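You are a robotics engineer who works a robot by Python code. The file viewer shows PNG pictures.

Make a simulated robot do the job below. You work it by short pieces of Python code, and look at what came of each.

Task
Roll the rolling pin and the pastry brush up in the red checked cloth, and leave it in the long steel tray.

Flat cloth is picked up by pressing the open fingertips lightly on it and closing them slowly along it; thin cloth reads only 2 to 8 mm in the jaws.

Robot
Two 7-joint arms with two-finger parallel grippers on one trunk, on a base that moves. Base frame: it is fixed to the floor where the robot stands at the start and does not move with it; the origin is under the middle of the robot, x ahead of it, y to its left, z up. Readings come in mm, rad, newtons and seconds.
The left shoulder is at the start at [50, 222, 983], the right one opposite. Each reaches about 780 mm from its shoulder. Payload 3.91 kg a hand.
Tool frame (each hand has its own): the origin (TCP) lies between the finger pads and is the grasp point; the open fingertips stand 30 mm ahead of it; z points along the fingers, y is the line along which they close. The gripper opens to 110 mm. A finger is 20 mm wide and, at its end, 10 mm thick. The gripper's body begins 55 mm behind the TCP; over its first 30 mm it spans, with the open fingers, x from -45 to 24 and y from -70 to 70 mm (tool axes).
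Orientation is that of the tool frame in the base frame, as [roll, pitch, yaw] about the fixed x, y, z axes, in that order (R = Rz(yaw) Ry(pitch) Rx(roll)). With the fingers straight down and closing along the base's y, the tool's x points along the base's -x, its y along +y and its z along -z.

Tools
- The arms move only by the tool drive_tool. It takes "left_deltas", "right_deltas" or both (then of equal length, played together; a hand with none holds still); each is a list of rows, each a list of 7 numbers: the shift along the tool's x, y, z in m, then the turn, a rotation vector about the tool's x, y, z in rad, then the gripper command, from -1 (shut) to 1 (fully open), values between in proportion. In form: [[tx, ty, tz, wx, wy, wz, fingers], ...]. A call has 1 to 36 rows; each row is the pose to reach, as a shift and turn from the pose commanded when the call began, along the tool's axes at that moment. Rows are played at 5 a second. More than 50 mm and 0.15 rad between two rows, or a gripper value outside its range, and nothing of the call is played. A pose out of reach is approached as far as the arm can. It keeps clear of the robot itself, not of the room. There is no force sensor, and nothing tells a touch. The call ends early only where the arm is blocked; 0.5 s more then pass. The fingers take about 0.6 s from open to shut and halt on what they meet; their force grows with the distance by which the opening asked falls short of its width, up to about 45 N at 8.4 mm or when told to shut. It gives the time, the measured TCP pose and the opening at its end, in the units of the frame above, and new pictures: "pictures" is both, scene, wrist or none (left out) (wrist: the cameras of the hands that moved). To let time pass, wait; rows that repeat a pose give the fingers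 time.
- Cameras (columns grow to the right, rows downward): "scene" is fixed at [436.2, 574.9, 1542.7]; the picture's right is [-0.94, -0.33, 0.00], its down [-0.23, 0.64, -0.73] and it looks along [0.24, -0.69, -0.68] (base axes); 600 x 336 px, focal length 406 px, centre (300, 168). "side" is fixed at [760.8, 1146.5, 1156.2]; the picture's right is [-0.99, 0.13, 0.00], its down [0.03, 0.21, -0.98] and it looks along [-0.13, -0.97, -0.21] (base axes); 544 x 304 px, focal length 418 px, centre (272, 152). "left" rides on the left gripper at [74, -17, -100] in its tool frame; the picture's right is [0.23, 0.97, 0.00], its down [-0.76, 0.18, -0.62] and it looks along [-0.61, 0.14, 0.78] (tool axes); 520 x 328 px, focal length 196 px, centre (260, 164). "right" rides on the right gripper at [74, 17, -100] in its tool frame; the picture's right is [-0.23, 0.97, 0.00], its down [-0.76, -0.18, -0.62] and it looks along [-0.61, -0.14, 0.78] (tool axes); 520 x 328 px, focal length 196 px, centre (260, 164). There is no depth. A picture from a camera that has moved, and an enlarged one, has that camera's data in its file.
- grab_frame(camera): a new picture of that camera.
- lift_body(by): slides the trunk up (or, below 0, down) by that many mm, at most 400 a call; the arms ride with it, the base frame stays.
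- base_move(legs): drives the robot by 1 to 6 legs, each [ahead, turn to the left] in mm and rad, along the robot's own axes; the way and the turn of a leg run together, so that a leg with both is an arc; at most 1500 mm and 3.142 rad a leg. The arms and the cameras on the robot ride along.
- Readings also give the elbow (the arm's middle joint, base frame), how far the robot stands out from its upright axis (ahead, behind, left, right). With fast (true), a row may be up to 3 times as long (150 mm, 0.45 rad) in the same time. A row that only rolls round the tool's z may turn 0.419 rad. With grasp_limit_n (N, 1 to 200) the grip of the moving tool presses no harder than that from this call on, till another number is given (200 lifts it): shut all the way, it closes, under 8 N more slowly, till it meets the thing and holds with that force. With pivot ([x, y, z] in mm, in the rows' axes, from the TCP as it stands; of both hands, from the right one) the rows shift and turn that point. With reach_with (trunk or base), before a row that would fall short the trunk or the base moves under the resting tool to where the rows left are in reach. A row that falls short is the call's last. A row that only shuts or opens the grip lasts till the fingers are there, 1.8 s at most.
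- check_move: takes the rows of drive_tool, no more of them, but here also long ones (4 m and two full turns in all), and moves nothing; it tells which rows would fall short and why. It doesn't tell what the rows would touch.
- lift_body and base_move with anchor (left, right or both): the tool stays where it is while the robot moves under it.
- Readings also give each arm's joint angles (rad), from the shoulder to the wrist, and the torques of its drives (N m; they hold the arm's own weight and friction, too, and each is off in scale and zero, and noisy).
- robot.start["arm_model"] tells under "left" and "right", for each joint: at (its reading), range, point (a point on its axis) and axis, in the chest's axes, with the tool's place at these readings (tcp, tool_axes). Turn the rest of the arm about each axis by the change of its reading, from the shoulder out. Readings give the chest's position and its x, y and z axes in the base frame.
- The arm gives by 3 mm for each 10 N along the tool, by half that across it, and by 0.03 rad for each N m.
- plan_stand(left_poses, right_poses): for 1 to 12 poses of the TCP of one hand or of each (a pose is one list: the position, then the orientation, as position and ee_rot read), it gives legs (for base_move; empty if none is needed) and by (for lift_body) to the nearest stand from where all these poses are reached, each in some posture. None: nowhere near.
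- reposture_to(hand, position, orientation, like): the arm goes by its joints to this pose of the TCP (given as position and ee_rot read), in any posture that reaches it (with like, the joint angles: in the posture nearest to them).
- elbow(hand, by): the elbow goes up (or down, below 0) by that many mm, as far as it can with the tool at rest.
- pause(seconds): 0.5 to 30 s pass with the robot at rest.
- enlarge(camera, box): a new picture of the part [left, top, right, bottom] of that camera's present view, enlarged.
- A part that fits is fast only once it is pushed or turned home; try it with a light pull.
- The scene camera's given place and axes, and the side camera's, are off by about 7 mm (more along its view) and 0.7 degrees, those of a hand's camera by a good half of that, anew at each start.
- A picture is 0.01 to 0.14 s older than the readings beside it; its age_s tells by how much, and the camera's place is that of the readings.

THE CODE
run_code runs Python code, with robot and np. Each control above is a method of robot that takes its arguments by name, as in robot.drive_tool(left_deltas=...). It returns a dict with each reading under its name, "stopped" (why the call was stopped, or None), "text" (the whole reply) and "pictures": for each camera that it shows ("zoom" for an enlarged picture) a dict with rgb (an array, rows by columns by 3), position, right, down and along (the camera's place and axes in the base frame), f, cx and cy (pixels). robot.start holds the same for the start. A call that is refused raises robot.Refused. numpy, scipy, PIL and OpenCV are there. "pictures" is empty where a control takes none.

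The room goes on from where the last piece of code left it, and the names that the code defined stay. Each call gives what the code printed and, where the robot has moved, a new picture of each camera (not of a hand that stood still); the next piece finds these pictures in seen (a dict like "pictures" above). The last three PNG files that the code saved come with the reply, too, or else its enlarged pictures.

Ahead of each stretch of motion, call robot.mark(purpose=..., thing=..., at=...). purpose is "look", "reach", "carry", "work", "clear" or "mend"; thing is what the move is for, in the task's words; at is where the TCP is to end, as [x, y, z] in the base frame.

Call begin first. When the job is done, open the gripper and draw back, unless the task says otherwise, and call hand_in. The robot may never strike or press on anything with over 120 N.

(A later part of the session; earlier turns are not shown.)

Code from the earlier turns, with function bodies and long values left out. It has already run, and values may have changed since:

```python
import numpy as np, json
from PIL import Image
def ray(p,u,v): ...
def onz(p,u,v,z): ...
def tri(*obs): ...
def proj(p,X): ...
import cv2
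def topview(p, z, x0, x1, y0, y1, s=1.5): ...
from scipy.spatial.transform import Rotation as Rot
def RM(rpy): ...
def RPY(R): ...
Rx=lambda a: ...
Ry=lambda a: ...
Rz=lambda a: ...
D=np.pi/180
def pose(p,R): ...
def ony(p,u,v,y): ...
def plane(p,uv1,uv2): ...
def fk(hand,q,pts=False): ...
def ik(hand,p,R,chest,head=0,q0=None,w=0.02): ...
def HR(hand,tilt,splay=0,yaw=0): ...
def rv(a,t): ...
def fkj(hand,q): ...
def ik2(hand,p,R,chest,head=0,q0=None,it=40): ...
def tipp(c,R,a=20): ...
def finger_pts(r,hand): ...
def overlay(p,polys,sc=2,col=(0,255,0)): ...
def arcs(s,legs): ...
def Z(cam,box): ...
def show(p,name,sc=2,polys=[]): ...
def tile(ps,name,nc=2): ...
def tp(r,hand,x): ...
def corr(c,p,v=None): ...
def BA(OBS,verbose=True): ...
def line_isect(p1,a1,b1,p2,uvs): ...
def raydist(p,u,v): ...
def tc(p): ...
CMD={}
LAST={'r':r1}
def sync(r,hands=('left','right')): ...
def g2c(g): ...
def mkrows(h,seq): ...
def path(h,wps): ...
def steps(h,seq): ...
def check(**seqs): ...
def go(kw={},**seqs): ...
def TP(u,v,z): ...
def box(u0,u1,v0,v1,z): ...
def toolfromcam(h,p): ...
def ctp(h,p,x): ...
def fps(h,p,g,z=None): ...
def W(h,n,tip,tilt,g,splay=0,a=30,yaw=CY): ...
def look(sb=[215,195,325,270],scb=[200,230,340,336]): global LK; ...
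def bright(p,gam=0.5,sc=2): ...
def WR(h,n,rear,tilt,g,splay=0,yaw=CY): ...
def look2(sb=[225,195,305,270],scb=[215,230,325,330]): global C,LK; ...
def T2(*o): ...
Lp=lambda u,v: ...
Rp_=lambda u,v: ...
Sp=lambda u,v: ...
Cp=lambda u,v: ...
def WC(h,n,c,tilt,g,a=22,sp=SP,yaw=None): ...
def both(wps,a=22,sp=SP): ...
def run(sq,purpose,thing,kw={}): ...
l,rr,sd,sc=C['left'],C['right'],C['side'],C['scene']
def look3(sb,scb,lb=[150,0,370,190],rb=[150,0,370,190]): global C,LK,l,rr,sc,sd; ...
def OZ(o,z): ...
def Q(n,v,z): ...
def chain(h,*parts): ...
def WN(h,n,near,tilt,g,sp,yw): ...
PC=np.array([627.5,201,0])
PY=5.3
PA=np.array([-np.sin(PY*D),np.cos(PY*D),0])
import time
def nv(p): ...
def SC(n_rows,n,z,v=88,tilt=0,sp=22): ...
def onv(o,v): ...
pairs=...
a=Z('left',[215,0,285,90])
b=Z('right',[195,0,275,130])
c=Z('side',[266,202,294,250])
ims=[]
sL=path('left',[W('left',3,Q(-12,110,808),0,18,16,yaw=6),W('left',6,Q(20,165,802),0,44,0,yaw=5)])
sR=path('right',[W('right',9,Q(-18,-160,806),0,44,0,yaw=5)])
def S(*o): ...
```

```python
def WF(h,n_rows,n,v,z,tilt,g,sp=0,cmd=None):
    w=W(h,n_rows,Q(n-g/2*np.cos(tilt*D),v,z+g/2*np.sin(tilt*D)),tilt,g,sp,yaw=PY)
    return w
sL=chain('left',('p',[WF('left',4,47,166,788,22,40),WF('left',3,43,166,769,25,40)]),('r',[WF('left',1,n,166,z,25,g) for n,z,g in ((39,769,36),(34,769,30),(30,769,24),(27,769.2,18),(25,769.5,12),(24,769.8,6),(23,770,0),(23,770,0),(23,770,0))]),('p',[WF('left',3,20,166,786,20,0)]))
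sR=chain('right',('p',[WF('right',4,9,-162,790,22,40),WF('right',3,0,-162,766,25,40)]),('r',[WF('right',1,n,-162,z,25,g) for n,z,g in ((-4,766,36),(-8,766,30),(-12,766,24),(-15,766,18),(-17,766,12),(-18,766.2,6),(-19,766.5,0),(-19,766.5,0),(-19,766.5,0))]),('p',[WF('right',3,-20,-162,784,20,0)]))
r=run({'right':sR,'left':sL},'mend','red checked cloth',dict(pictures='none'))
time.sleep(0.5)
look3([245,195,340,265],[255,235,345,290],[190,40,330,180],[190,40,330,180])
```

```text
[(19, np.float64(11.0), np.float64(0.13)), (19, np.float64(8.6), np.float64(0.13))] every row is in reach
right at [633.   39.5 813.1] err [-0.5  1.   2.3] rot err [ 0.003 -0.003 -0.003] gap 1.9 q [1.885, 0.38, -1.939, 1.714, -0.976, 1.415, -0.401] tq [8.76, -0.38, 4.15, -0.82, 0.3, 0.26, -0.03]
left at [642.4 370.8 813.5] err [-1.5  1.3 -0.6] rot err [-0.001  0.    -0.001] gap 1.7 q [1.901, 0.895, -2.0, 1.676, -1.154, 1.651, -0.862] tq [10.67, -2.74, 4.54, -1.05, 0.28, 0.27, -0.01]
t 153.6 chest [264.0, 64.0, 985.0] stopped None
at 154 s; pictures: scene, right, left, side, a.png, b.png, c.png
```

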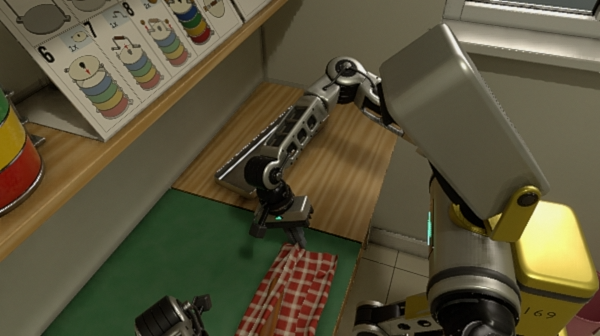

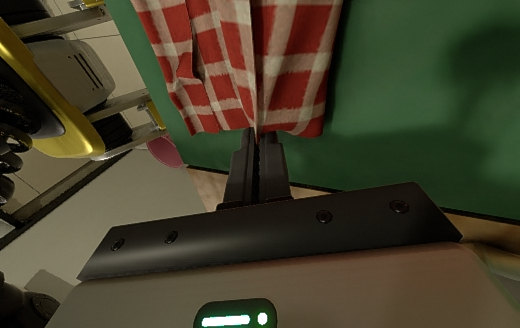

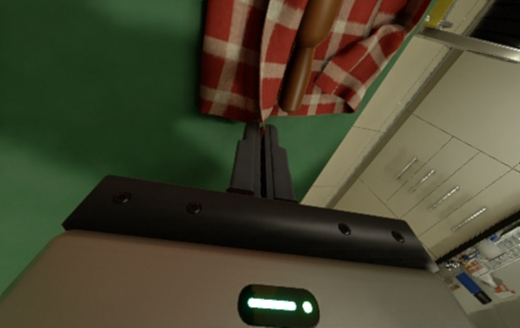

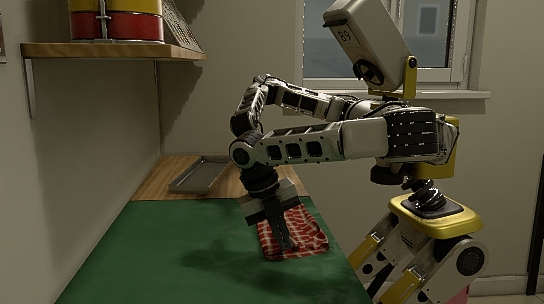

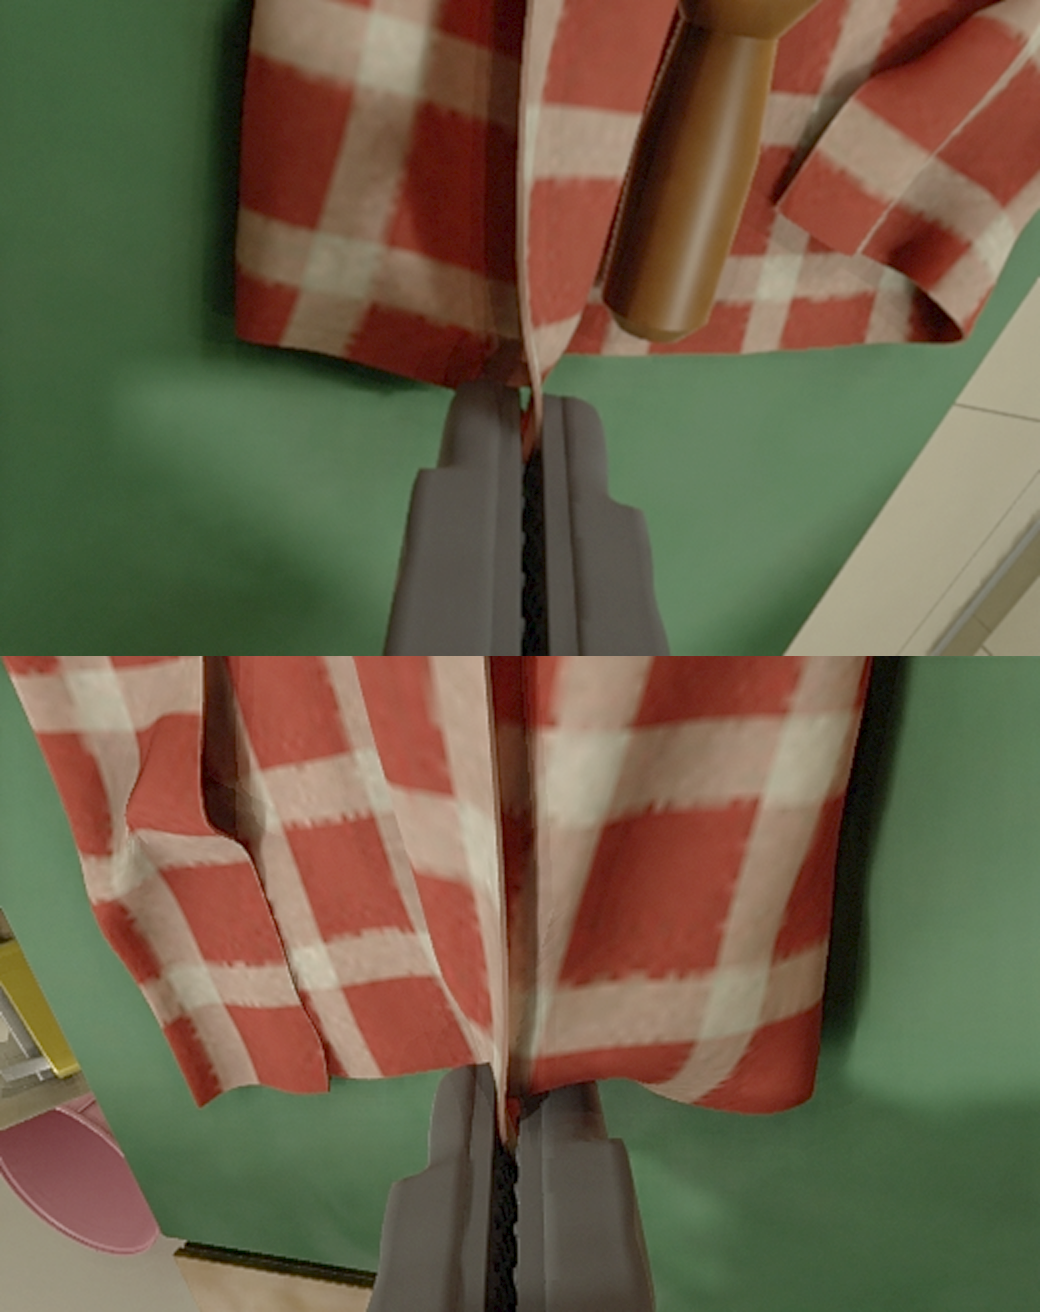

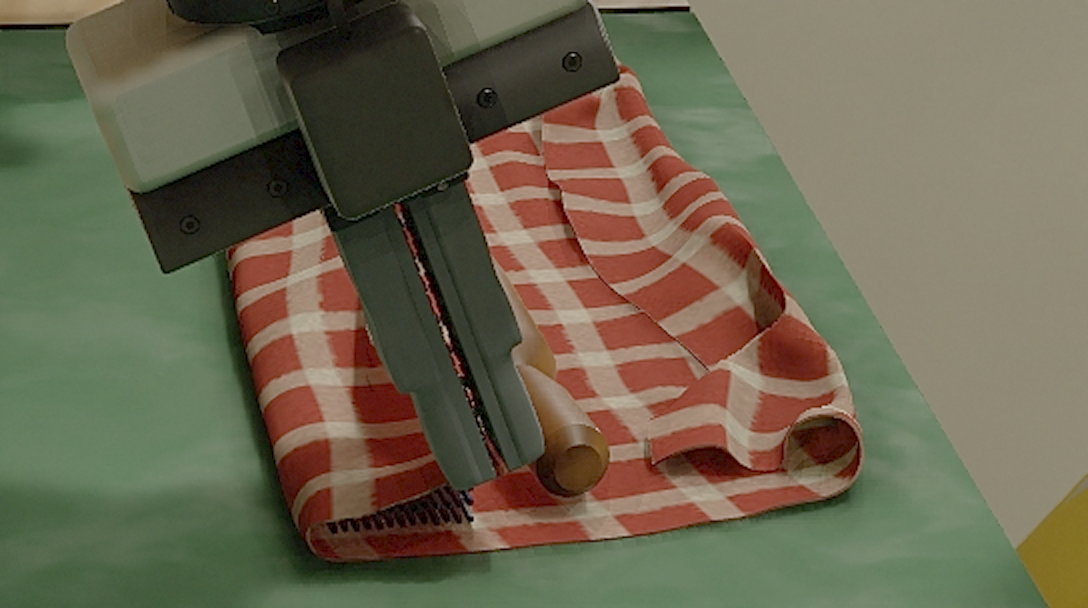

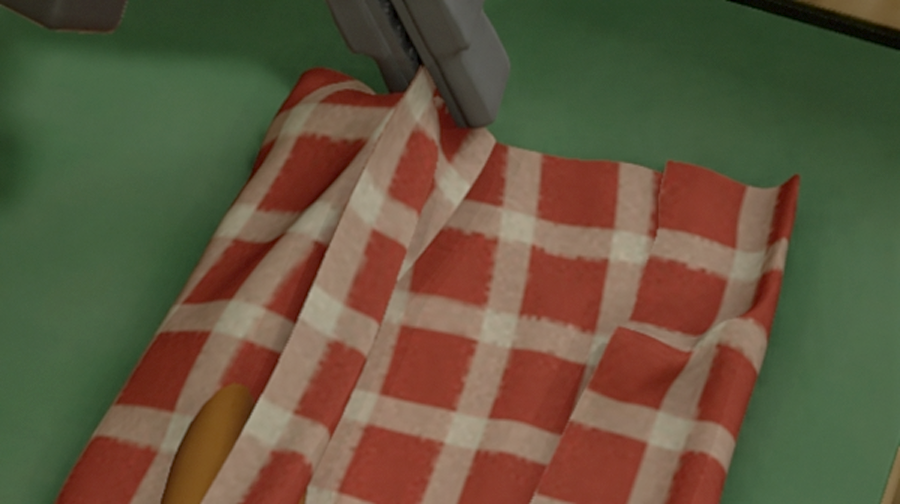

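```python
sL=path('left',[WF('left',4,7,167,796,0,0),WF('left',6,-12,168,790,-28,0)])
sR=path('right',[WF('right',4,-23,-164,795,0,0),WF('right',6,-29,-165,789,-28,0)])
r=run({'right':sR,'left':sL},'mend','red checked cloth',dict(pictures='none'))
time.sleep(0.5)
look3([245,195,340,265],[215,235,355,336])
```

```text
[(10, np.float64(6.2), np.float64(0.115)), (10, np.float64(8.7), np.float64(0.115))] every row is in reach
right at [599.9  31.7 815.7] err [-0.6 -0.7  1.6] rot err [0.006 0.001 0.001] gap 1.9 q [2.199, 0.312, -2.084, 2.398, -1.841, 1.148, 0.536] tq [6.25, 0.32, 2.56, -0.84, -0.33, 0.34, -0.02]
left at [589.1 367.5 816.7] err [1.5 1.2 0.3] rot err [-0.     0.025  0.001] gap 1.4 q [2.033, 1.428, -2.037, 2.508, -1.957, 1.306, -0.433] tq [5.37, -4.53, 3.58, -0.38, -0.13, -0.08, 0.04]
t 155.9 chest [264.9, 64.6, 983.6] stopped None
at 156 s; pictures: scene, right, left, side, a.png, b.png, c.png
```

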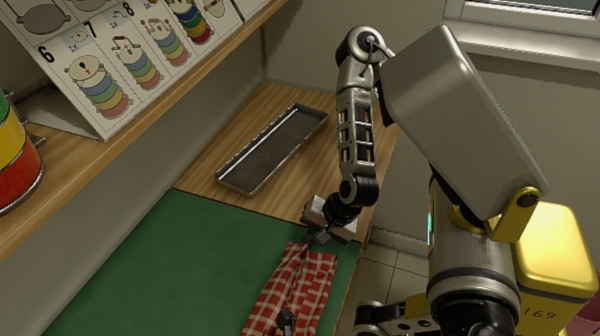

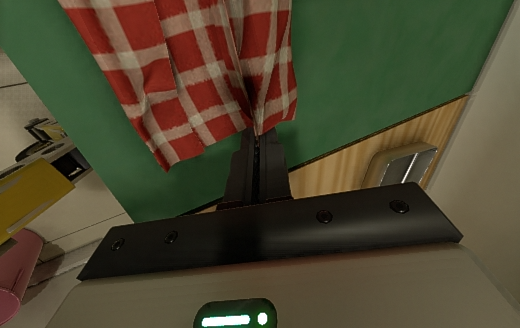

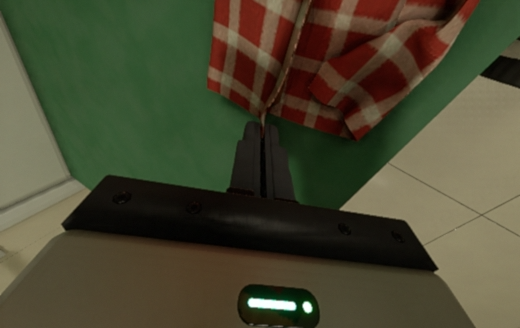

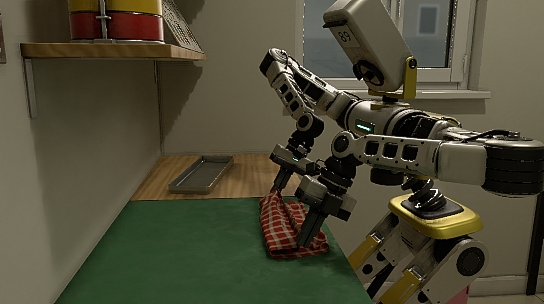

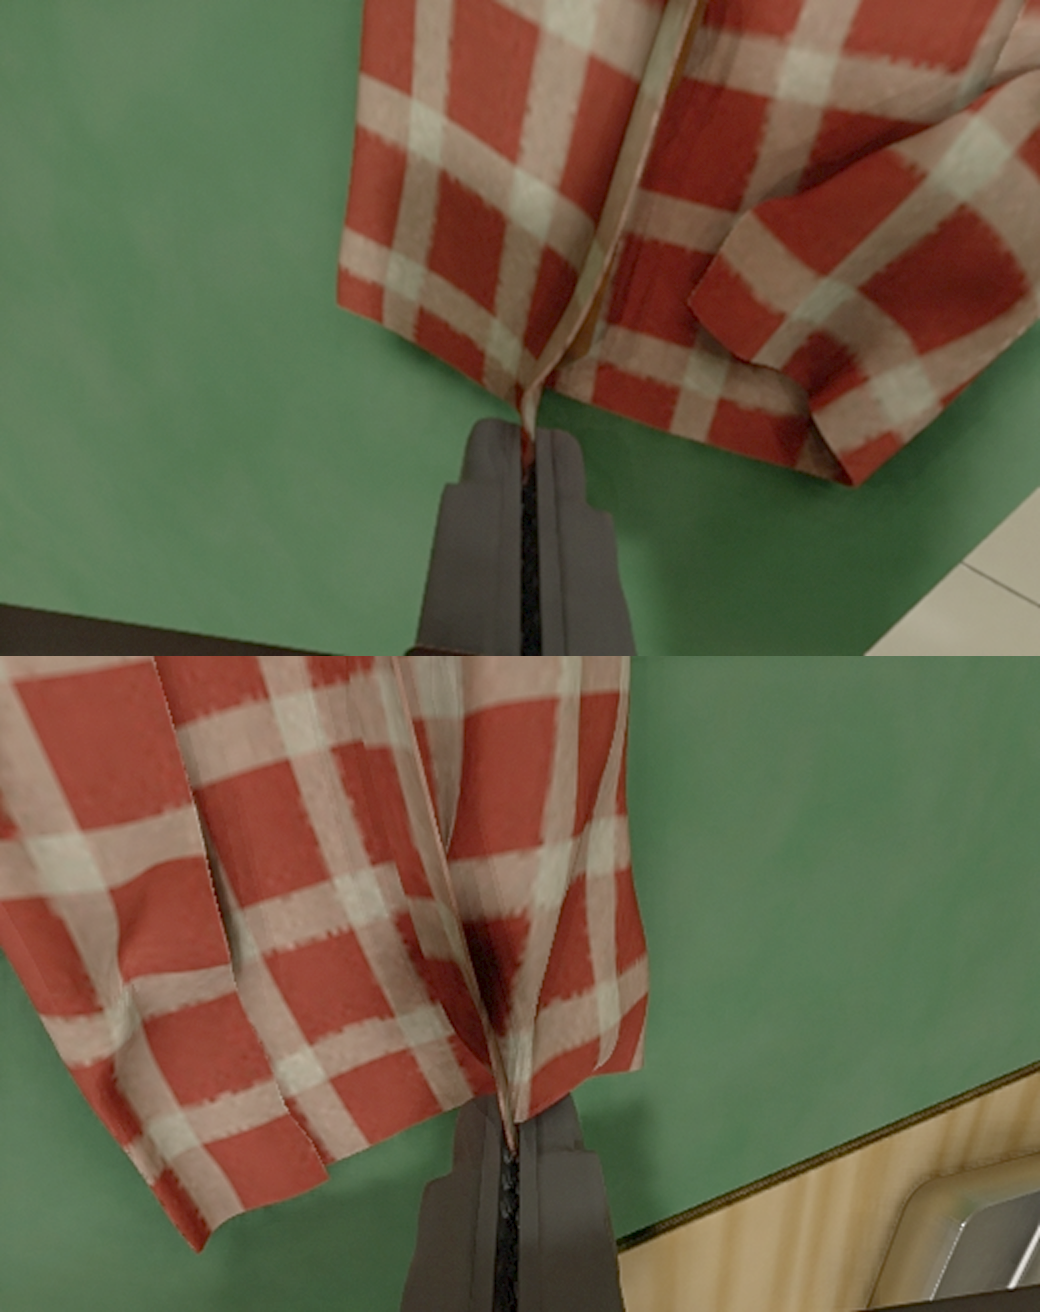

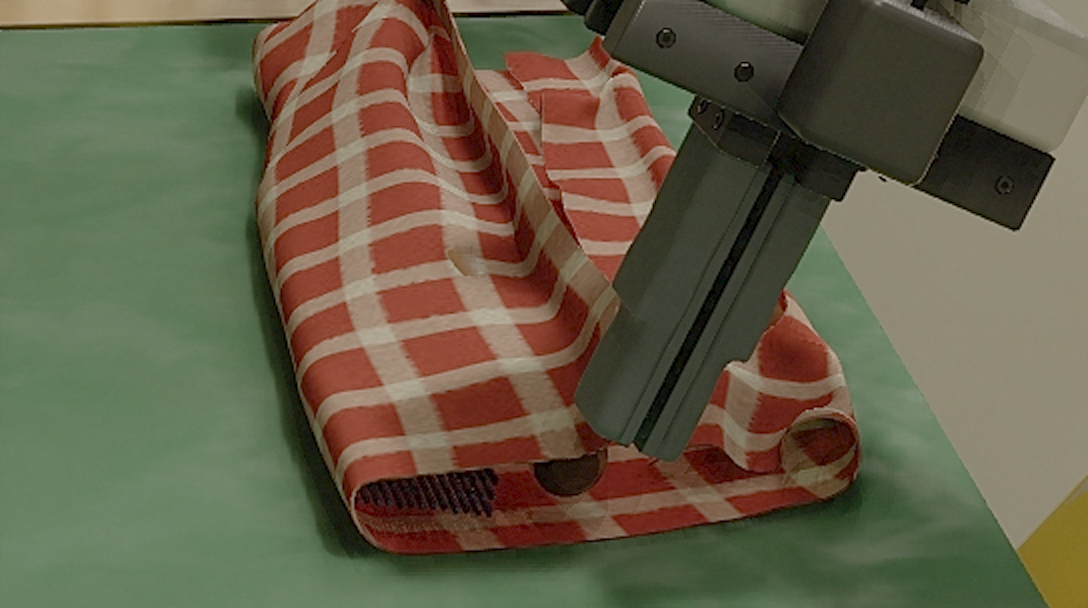

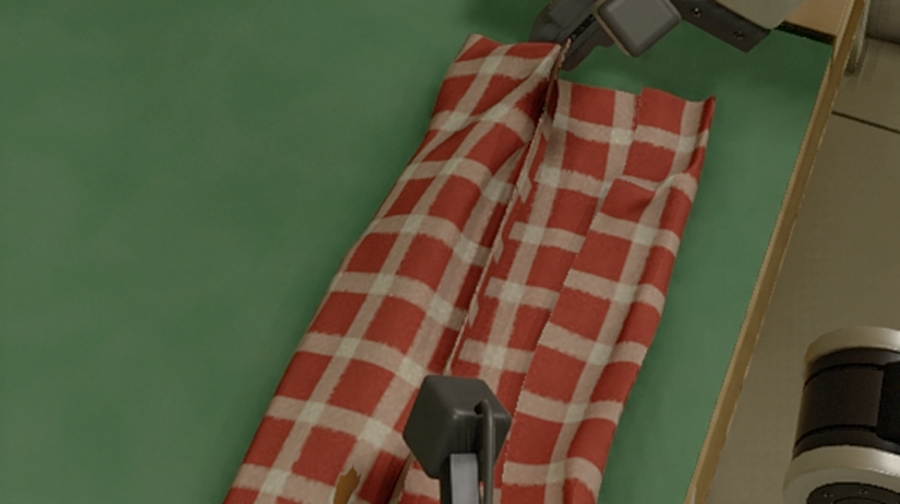

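```python
sL=chain('left',('p',[WF('left',2,-15,167,786,-24,0)]),('r',[WF('left',1,-19,167,785,-21,12),WF('left',1,-25,167,785,-18,16)]),('p',[WF('left',3,-38,166,794,-8,22),WF('left',5,-36,145,812,10,36)]))
sR=chain('right',('p',[WF('right',2,-34,-164,785,-28,0)]),('r',[WF('right',1,-38,-164,784,-26,12),WF('right',1,-45,-164,784,-23,16)]),('p',[WF('right',3,-58,-164,793,-10,22),WF('right',5,-60,-160,806,12,36)]))
r=run({'right':sR,'left':sL},'mend','red checked cloth',dict(pictures='none'))
time.sleep(1.0)
look3([245,195,340,265],[215,235,355,336])
```

```text
[(12, np.float64(9.0), np.float64(0.101)), (12, np.float64(8.5), np.float64(0.083))] every row is in reach
right at [571.6  36.  840.2] err [-0.3  1.2  2.5] rot err [ 0.005  0.002 -0.   ] gap 35.7 q [2.039, 0.44, -1.908, 2.046, -1.019, 1.3, -0.154] tq [8.07, 0.55, 3.72, -0.59, 0.08, 0.07, 0.05]
left at [569.  341.2 845.6] err [ 1.6 -0.1  1. ] rot err [-0.     0.025 -0.001] gap 35.5 q [2.087, 1.084, -1.99, 2.122, -1.183, 1.6, -0.59] tq [8.0, -3.21, 4.12, -0.59, 0.09, 0.04, 0.09]
t 158.8 chest [264.1, 64.7, 981.1] stopped None
at 159 s; pictures: scene, right, left, side, a.png, b.png, c.png
```

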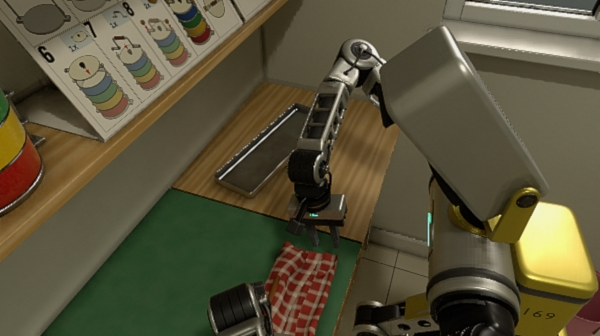

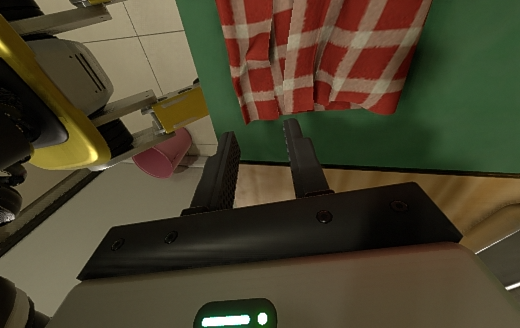

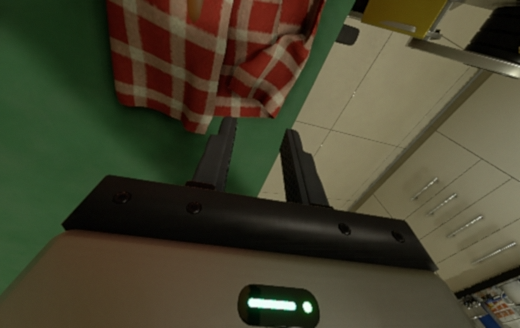

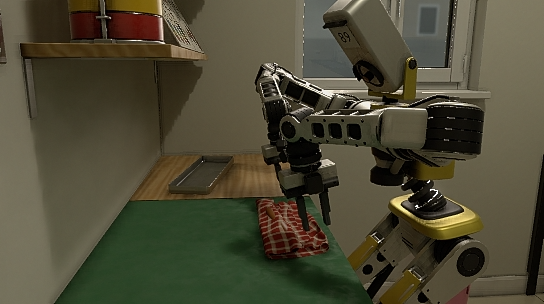

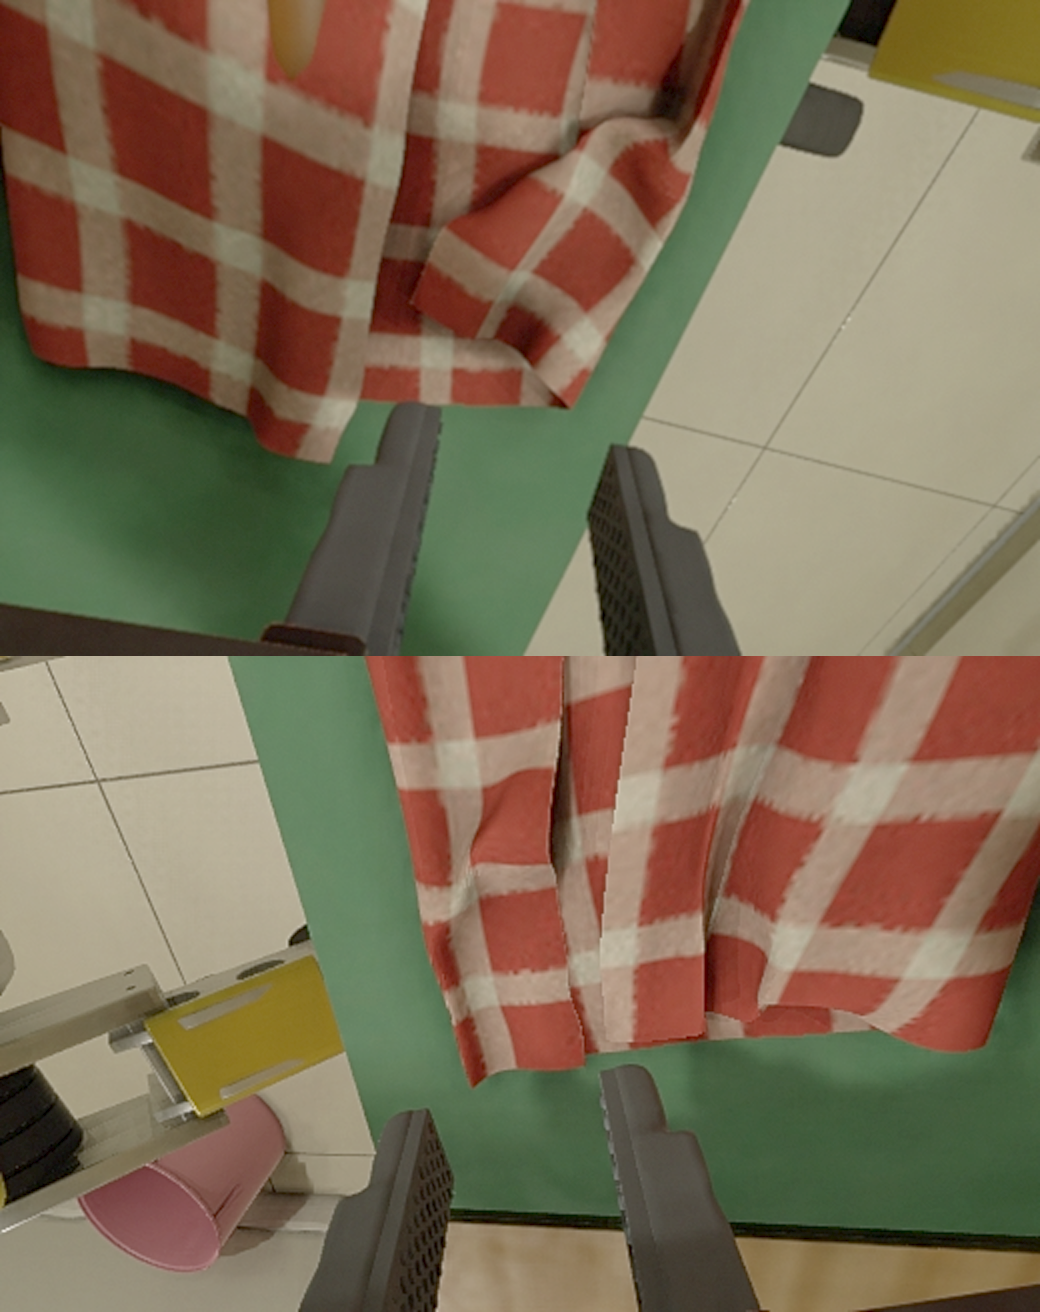

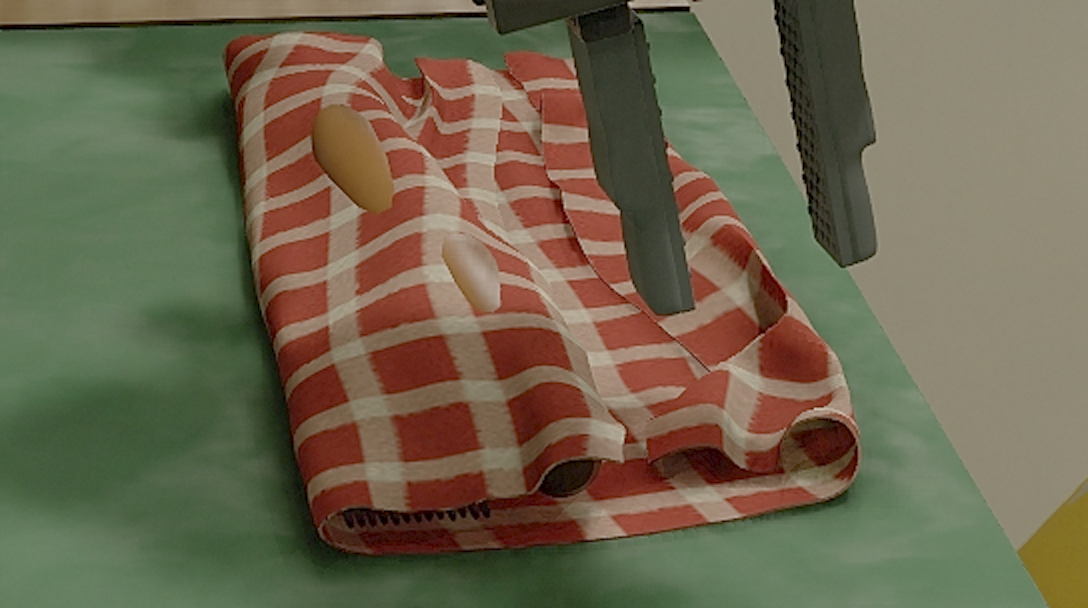

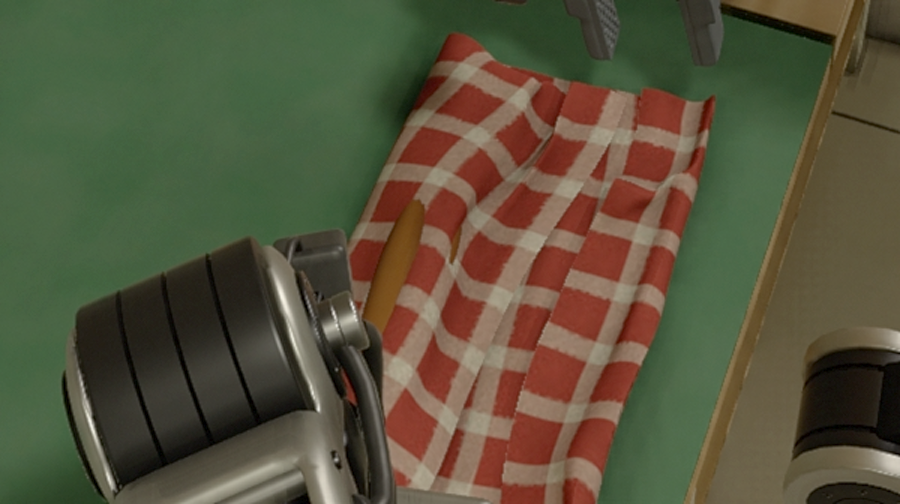

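```python
r=LAST['r']
# the left arm's own aim fell 0.025 rad short of mine two calls ago: take it over
p,R=CMD['left'];CMD['left']=(p+np.array([3.0,0.4,0.7]),Rot.from_rotvec([0,0.025,0]).as_matrix()@R)
print('R: outer corner',S(Rp_(583,1065),Cp(640,88)),'fold',S(Rp_(473,1086),Cp(715,97)),'inner corner',S(Rp_(606,1040),Cp(622,90)),'inner crease',S(Rp_(703,1037),Cp(570,83)))
print('L: outer corner',S(Lp(411,301),Sp(651,462)),'hump',S(Lp(482,337),Sp(718,447)),'inner corner',S(Lp(331,463),Sp(622,462)))
for z in (763,768,775): print(z,'L inner edge',[nv(OZ(Lp(*uv),z))[:2].tolist() for uv in ((360,400),(375,290),(395,190),(420,50))],'R inner',[nv(OZ(Rp_(*uv),z))[:2].tolist() for uv in ((601,950),(615,810),(633,680))],'R outer',[nv(OZ(Rp_(*uv),z))[:2].tolist() for uv in ((570,985),(553,870),(560,730))])
print('bristles',nv(OZ(Sp(345,520),766)),nv(OZ(Sp(488,512),766)),'pin end',nv(OZ(Sp(571,466),774)))
a=Z('left',[225,20,305,130]);b=Z('right',[225,50,305,135]);c=Z('side',[294,235,332,262])
Image.fromarray(np.vstack([bright(a,0.6),bright(b,0.6)])).save('a.png');Image.fromarray(bright(c,0.5)).save('b.png');Image.fromarray(bright(Z('scene',[300,240,345,272]),0.7,1.5)).save('c.png')
```

```text
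R: outer corner (array([ -70.2, -163.5,  774.1]), [1.0, 1.0]) fold (array([-103.4, -168. ,  771.3]), [0.3, 0.3]) inner corner (array([ -62.8, -156.1,  779. ]), [0.1, 0.1]) inner crease (array([ -39.2, -160.7,  771.7]), [1.6, 1.6])
L: outer corner (array([-29.3, 131.1, 764.1]), [0.8, 0.8]) hump (array([-46.7, 135.4, 768.9]), [2.4, 2.4]) inner corner (array([-10.9, 169.2, 783.5]), [1.6, 1.6])
763 L inner edge [[-19.5, 161.2], [-20.9, 130.4], [-23.5, 106.8], [-25.9, 79.6]] R inner [[-63.5, -139.7], [-55.8, -110.8], [-49.1, -89.6]] R outer [[-72.8, -147.2], [-71.6, -119.9], [-64.8, -94.3]]
768 L inner edge [[-19.2, 158.7], [-20.7, 128.7], [-23.2, 105.8], [-25.5, 79.4]] R inner [[-62.6, -138.2], [-55.1, -110.1], [-48.6, -89.5]] R outer [[-71.6, -145.4], [-70.5, -118.9], [-63.9, -94.0]]
775 L inner edge [[-19.0, 155.1], [-20.3, 126.3], [-22.6, 104.4], [-24.9, 79.0]] R inner [[-61.3, -136.0], [-54.1, -109.1], [-47.9, -89.4]] R outer [[-70.0, -142.8], [-68.9, -117.5], [-62.5, -93.7]]
bristles [ 53.  149.8 766. ] [ 18.7 152.9 766. ] pin end [ -2.6 149.4 774. ]
at 159 s; pictures: a.png, b.png, c.png
```

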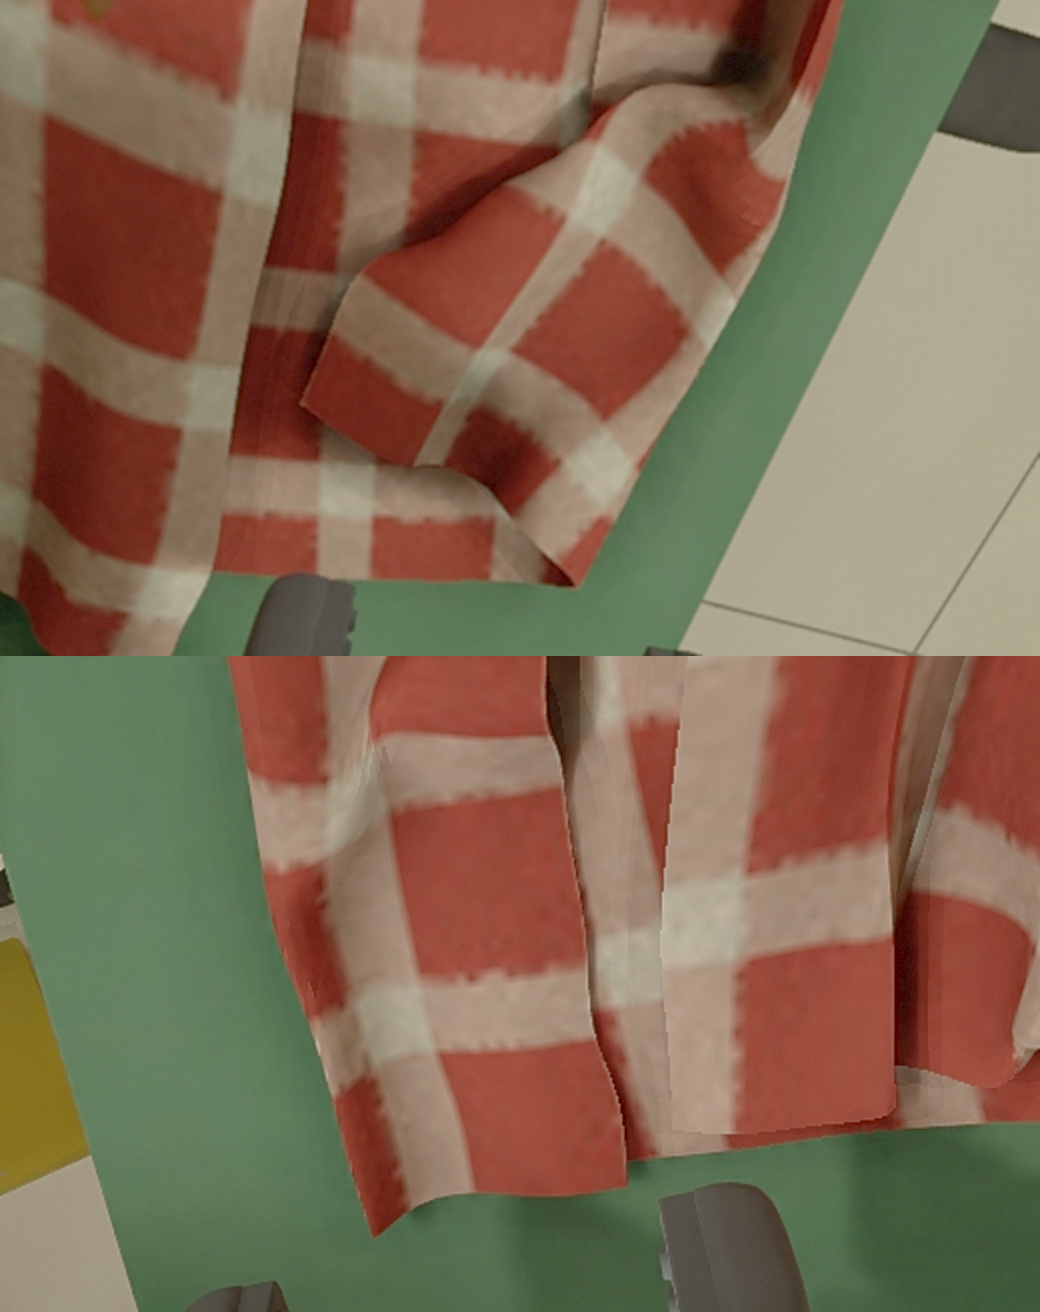

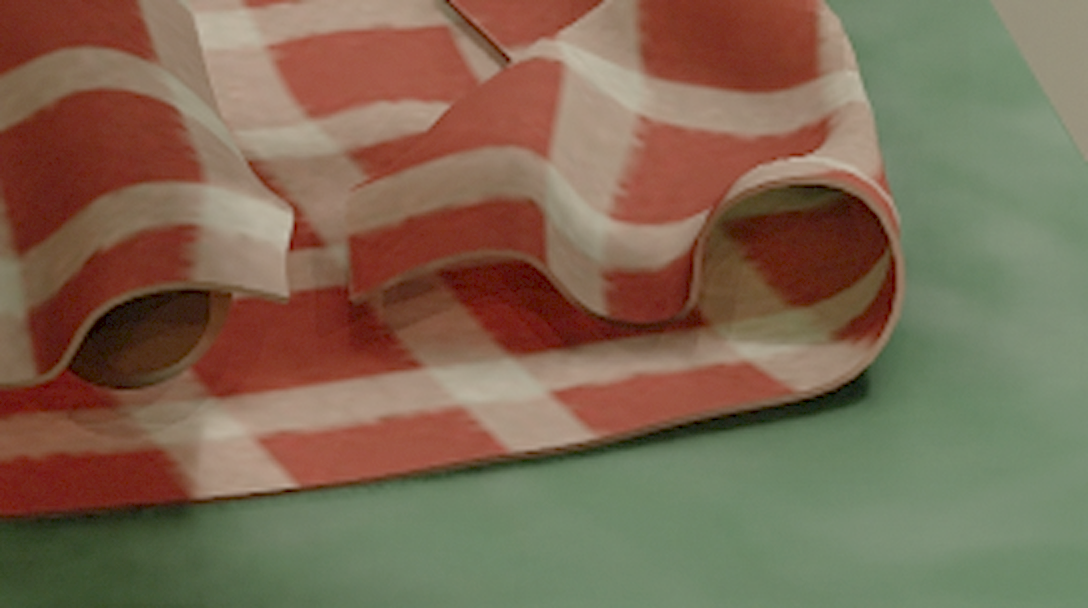

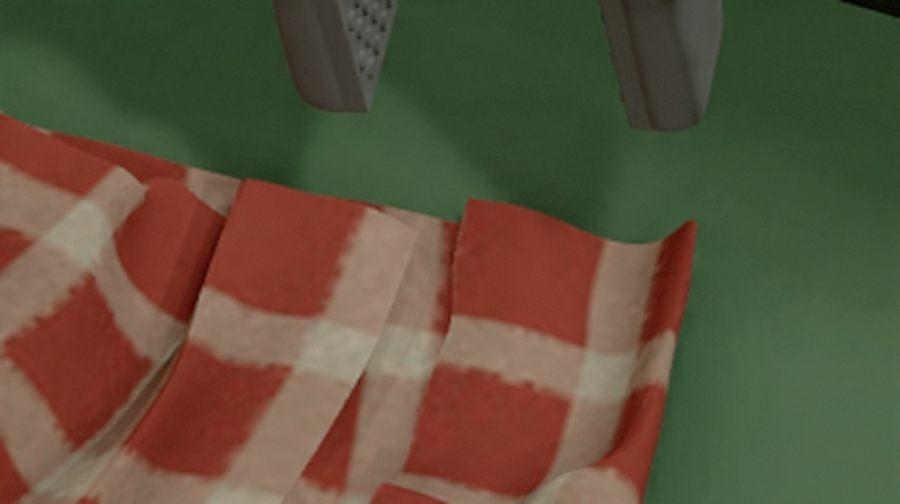

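```python
sL=chain('left',('p',[WF('left',4,-27,125,792,2,31),WF('left',4,-26.5,124,762.3,1.5,31)]),('r',[WF('left',1,n,124,z,1.5,g) for n,z,g in ((-28,762.2,29),(-33,762.2,24),(-39,762.2,18),(-45,762.3,12),(-50,762.4,6),(-54,762.5,0),(-54,762.5,0),(-54,762.5,0))]),('p',[WF('left',4,-62,130,790,4,0)]))
sR=chain('right',('p',[WF('right',4,-66,-161,788,10,25),WF('right',4,-66.5,-161,764,10,24)]),('r',[WF('right',1,n,-161,z,t,g) for n,z,t,g in ((-69,764,12,22),(-73,764.2,14,18),(-77,764.5,17,14),(-81,764.8,20,10),(-85,765,22,5),(-88,765.3,22,0),(-88,765.3,22,0),(-88,765.3,22,0))]),('p',[WF('right',4,-98,-161,792,14,0)]))
r=run({'right':sR,'left':sL},'reach','red checked cloth',dict(pictures='none'))
time.sleep(0.5)
look3([245,195,340,265],[215,235,355,336])
```

```text
[(20, np.float64(10.8), np.float64(0.052)), (20, np.float64(10.2), np.float64(0.056))] every row is in reach
right at [552.1  31.8 821. ] err [-0.6 -0.2  1.3] rot err [-0.  0. -0.] gap 1.5 q [2.009, 0.433, -1.93, 2.1, -1.04, 1.255, -0.11] tq [7.39, -0.85, 3.34, -0.94, 0.26, 0.27, -0.03]
left at [556.  324.6 819.8] err [-1.4 -0.7 -0. ] rot err [ 0.    -0.004 -0.003] gap 1.8 q [2.061, 1.122, -2.009, 2.295, -1.349, 1.471, -0.457] tq [7.65, -2.88, 3.84, -0.63, 0.15, 0.06, 0.07]
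t 163.1 chest [264.2, 64.7, 981.6] stopped None
at 163 s; pictures: scene, right, left, side, a.png, b.png, c.png
```

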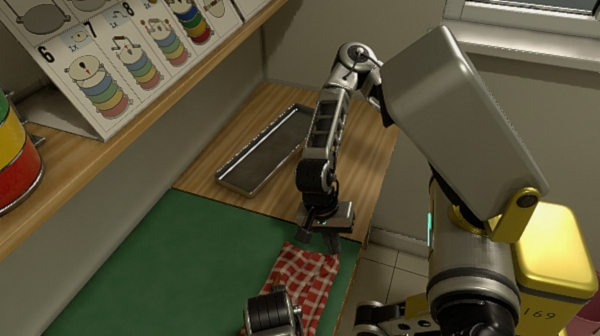

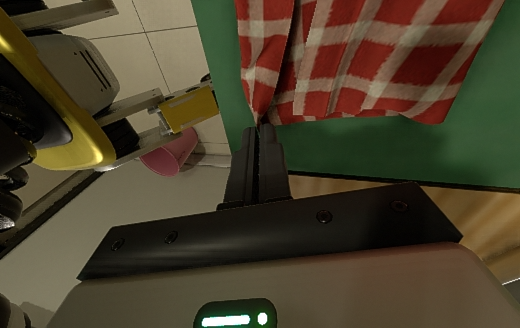

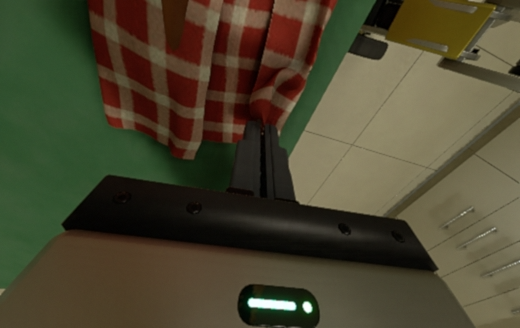

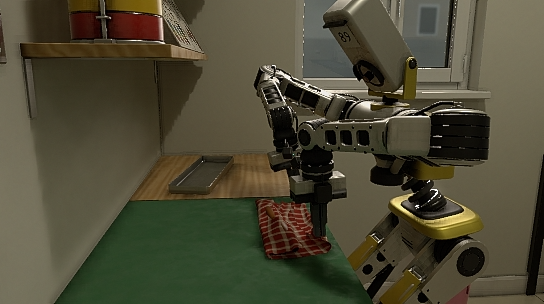

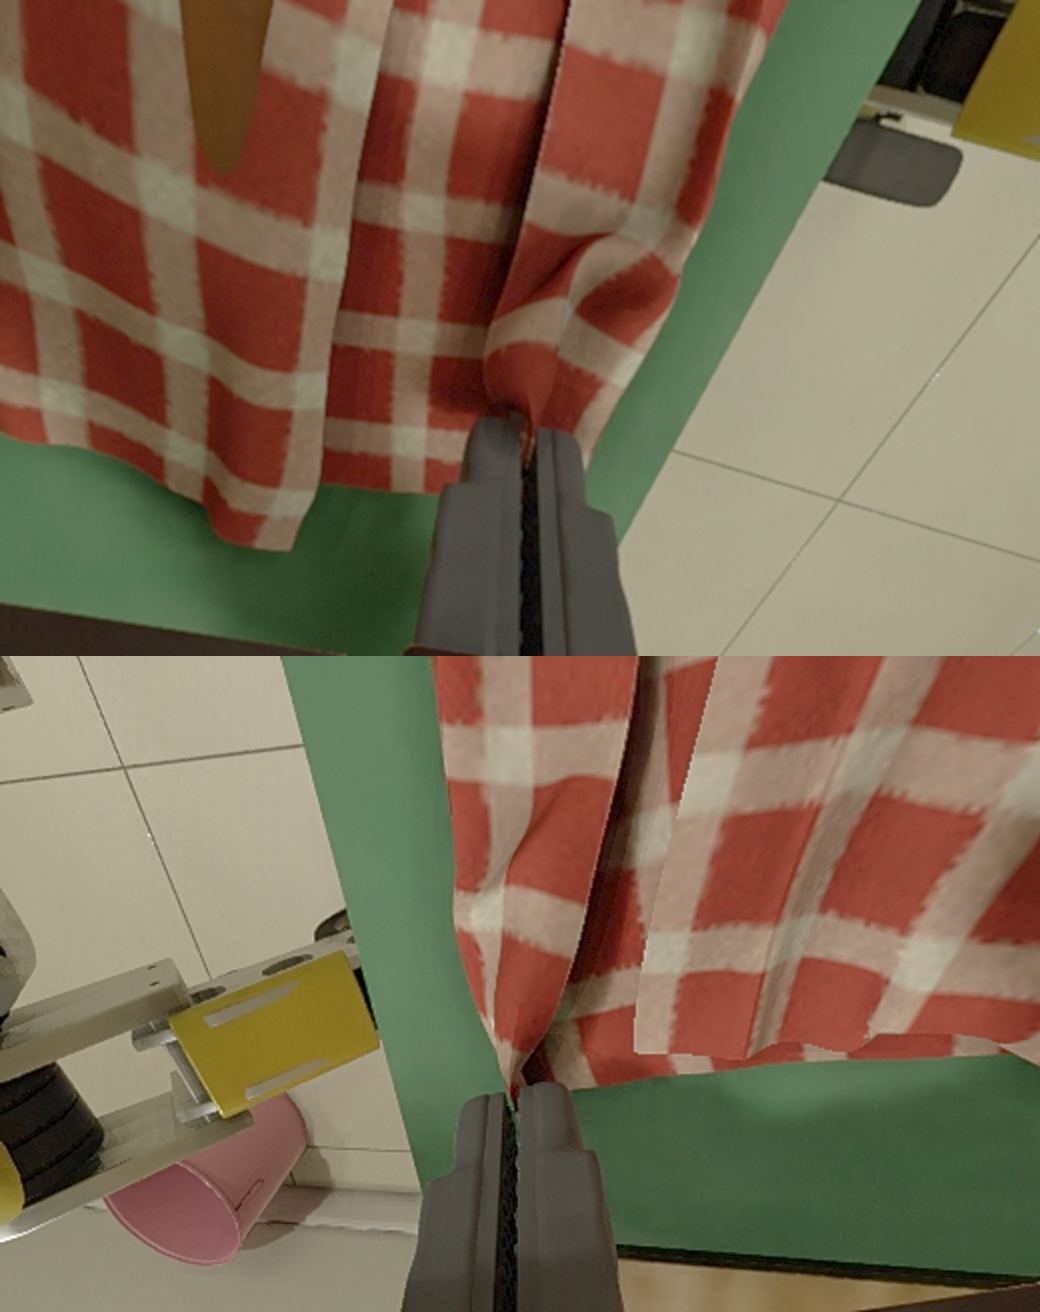

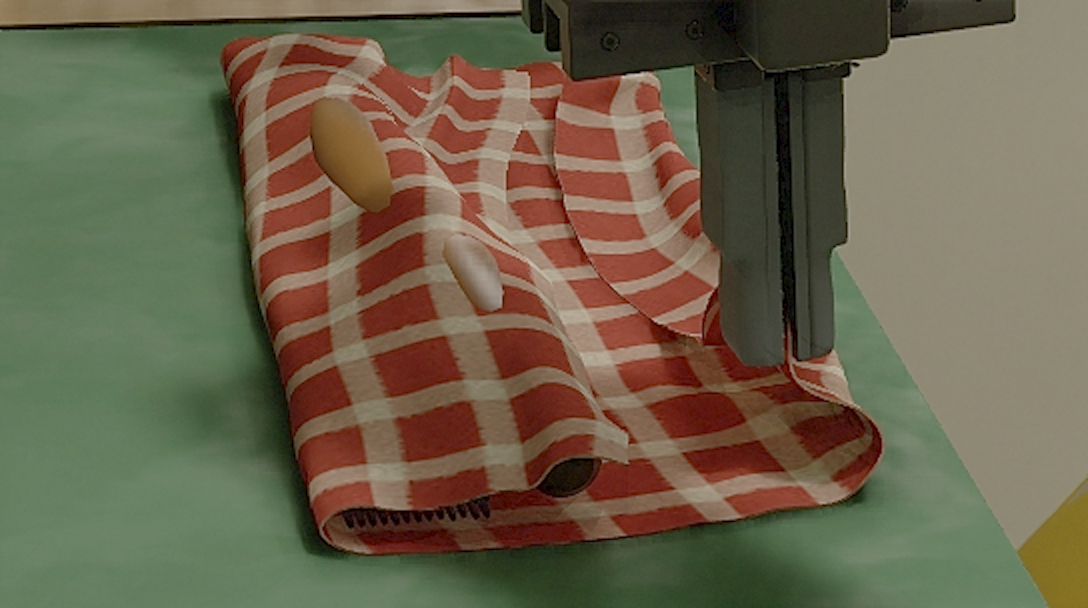

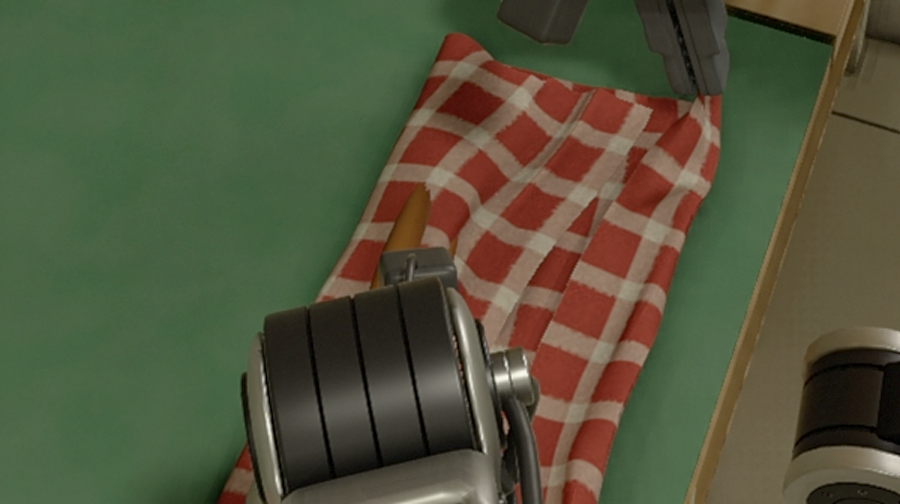

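```python
sL=path('left',[WF('left',4,-58,144,832,3,0),WF('left',4,-16,153,853,2,0),WF('left',5,34,155,832,8,0)])
sR=path('right',[WF('right',4,-78,-162,845,8,0),WF('right',4,-14,-162,872,4,0),WF('right',5,52,-162,848,8,0)])
r=run({'right':sR,'left':sL},'work','red checked cloth',dict(pictures='none'))
time.sleep(1.0)
look3([235,185,330,265],[215,235,355,336])
```

```text
[(13, np.float64(19.4), np.float64(0.035)), (13, np.float64(15.0), np.float64(0.031))] every row is in reach
right at [698.1  45.4 877.2] err [-1.   0.8  0.9] rot err [ 0.002 -0.003 -0.002] gap 1.6 q [2.009, 0.344, -1.892, 1.546, -1.03, 1.492, -0.483] tq [9.7, 0.03, 4.01, -0.82, 0.07, 0.15, 0.04]
left at [652.  359.3 861.5] err [-0.8  0.  -0.1] rot err [-0.002 -0.009 -0.001] gap 1.8 q [2.056, 0.944, -1.976, 1.806, -1.203, 1.597, -0.773] tq [9.75, -3.79, 4.68, -1.67, 0.06, 0.02, 0.01]
t 166.2 chest [264.2, 64.7, 981.0] stopped None
at 166 s; pictures: scene, right, left, side, a.png, b.png, c.png
```

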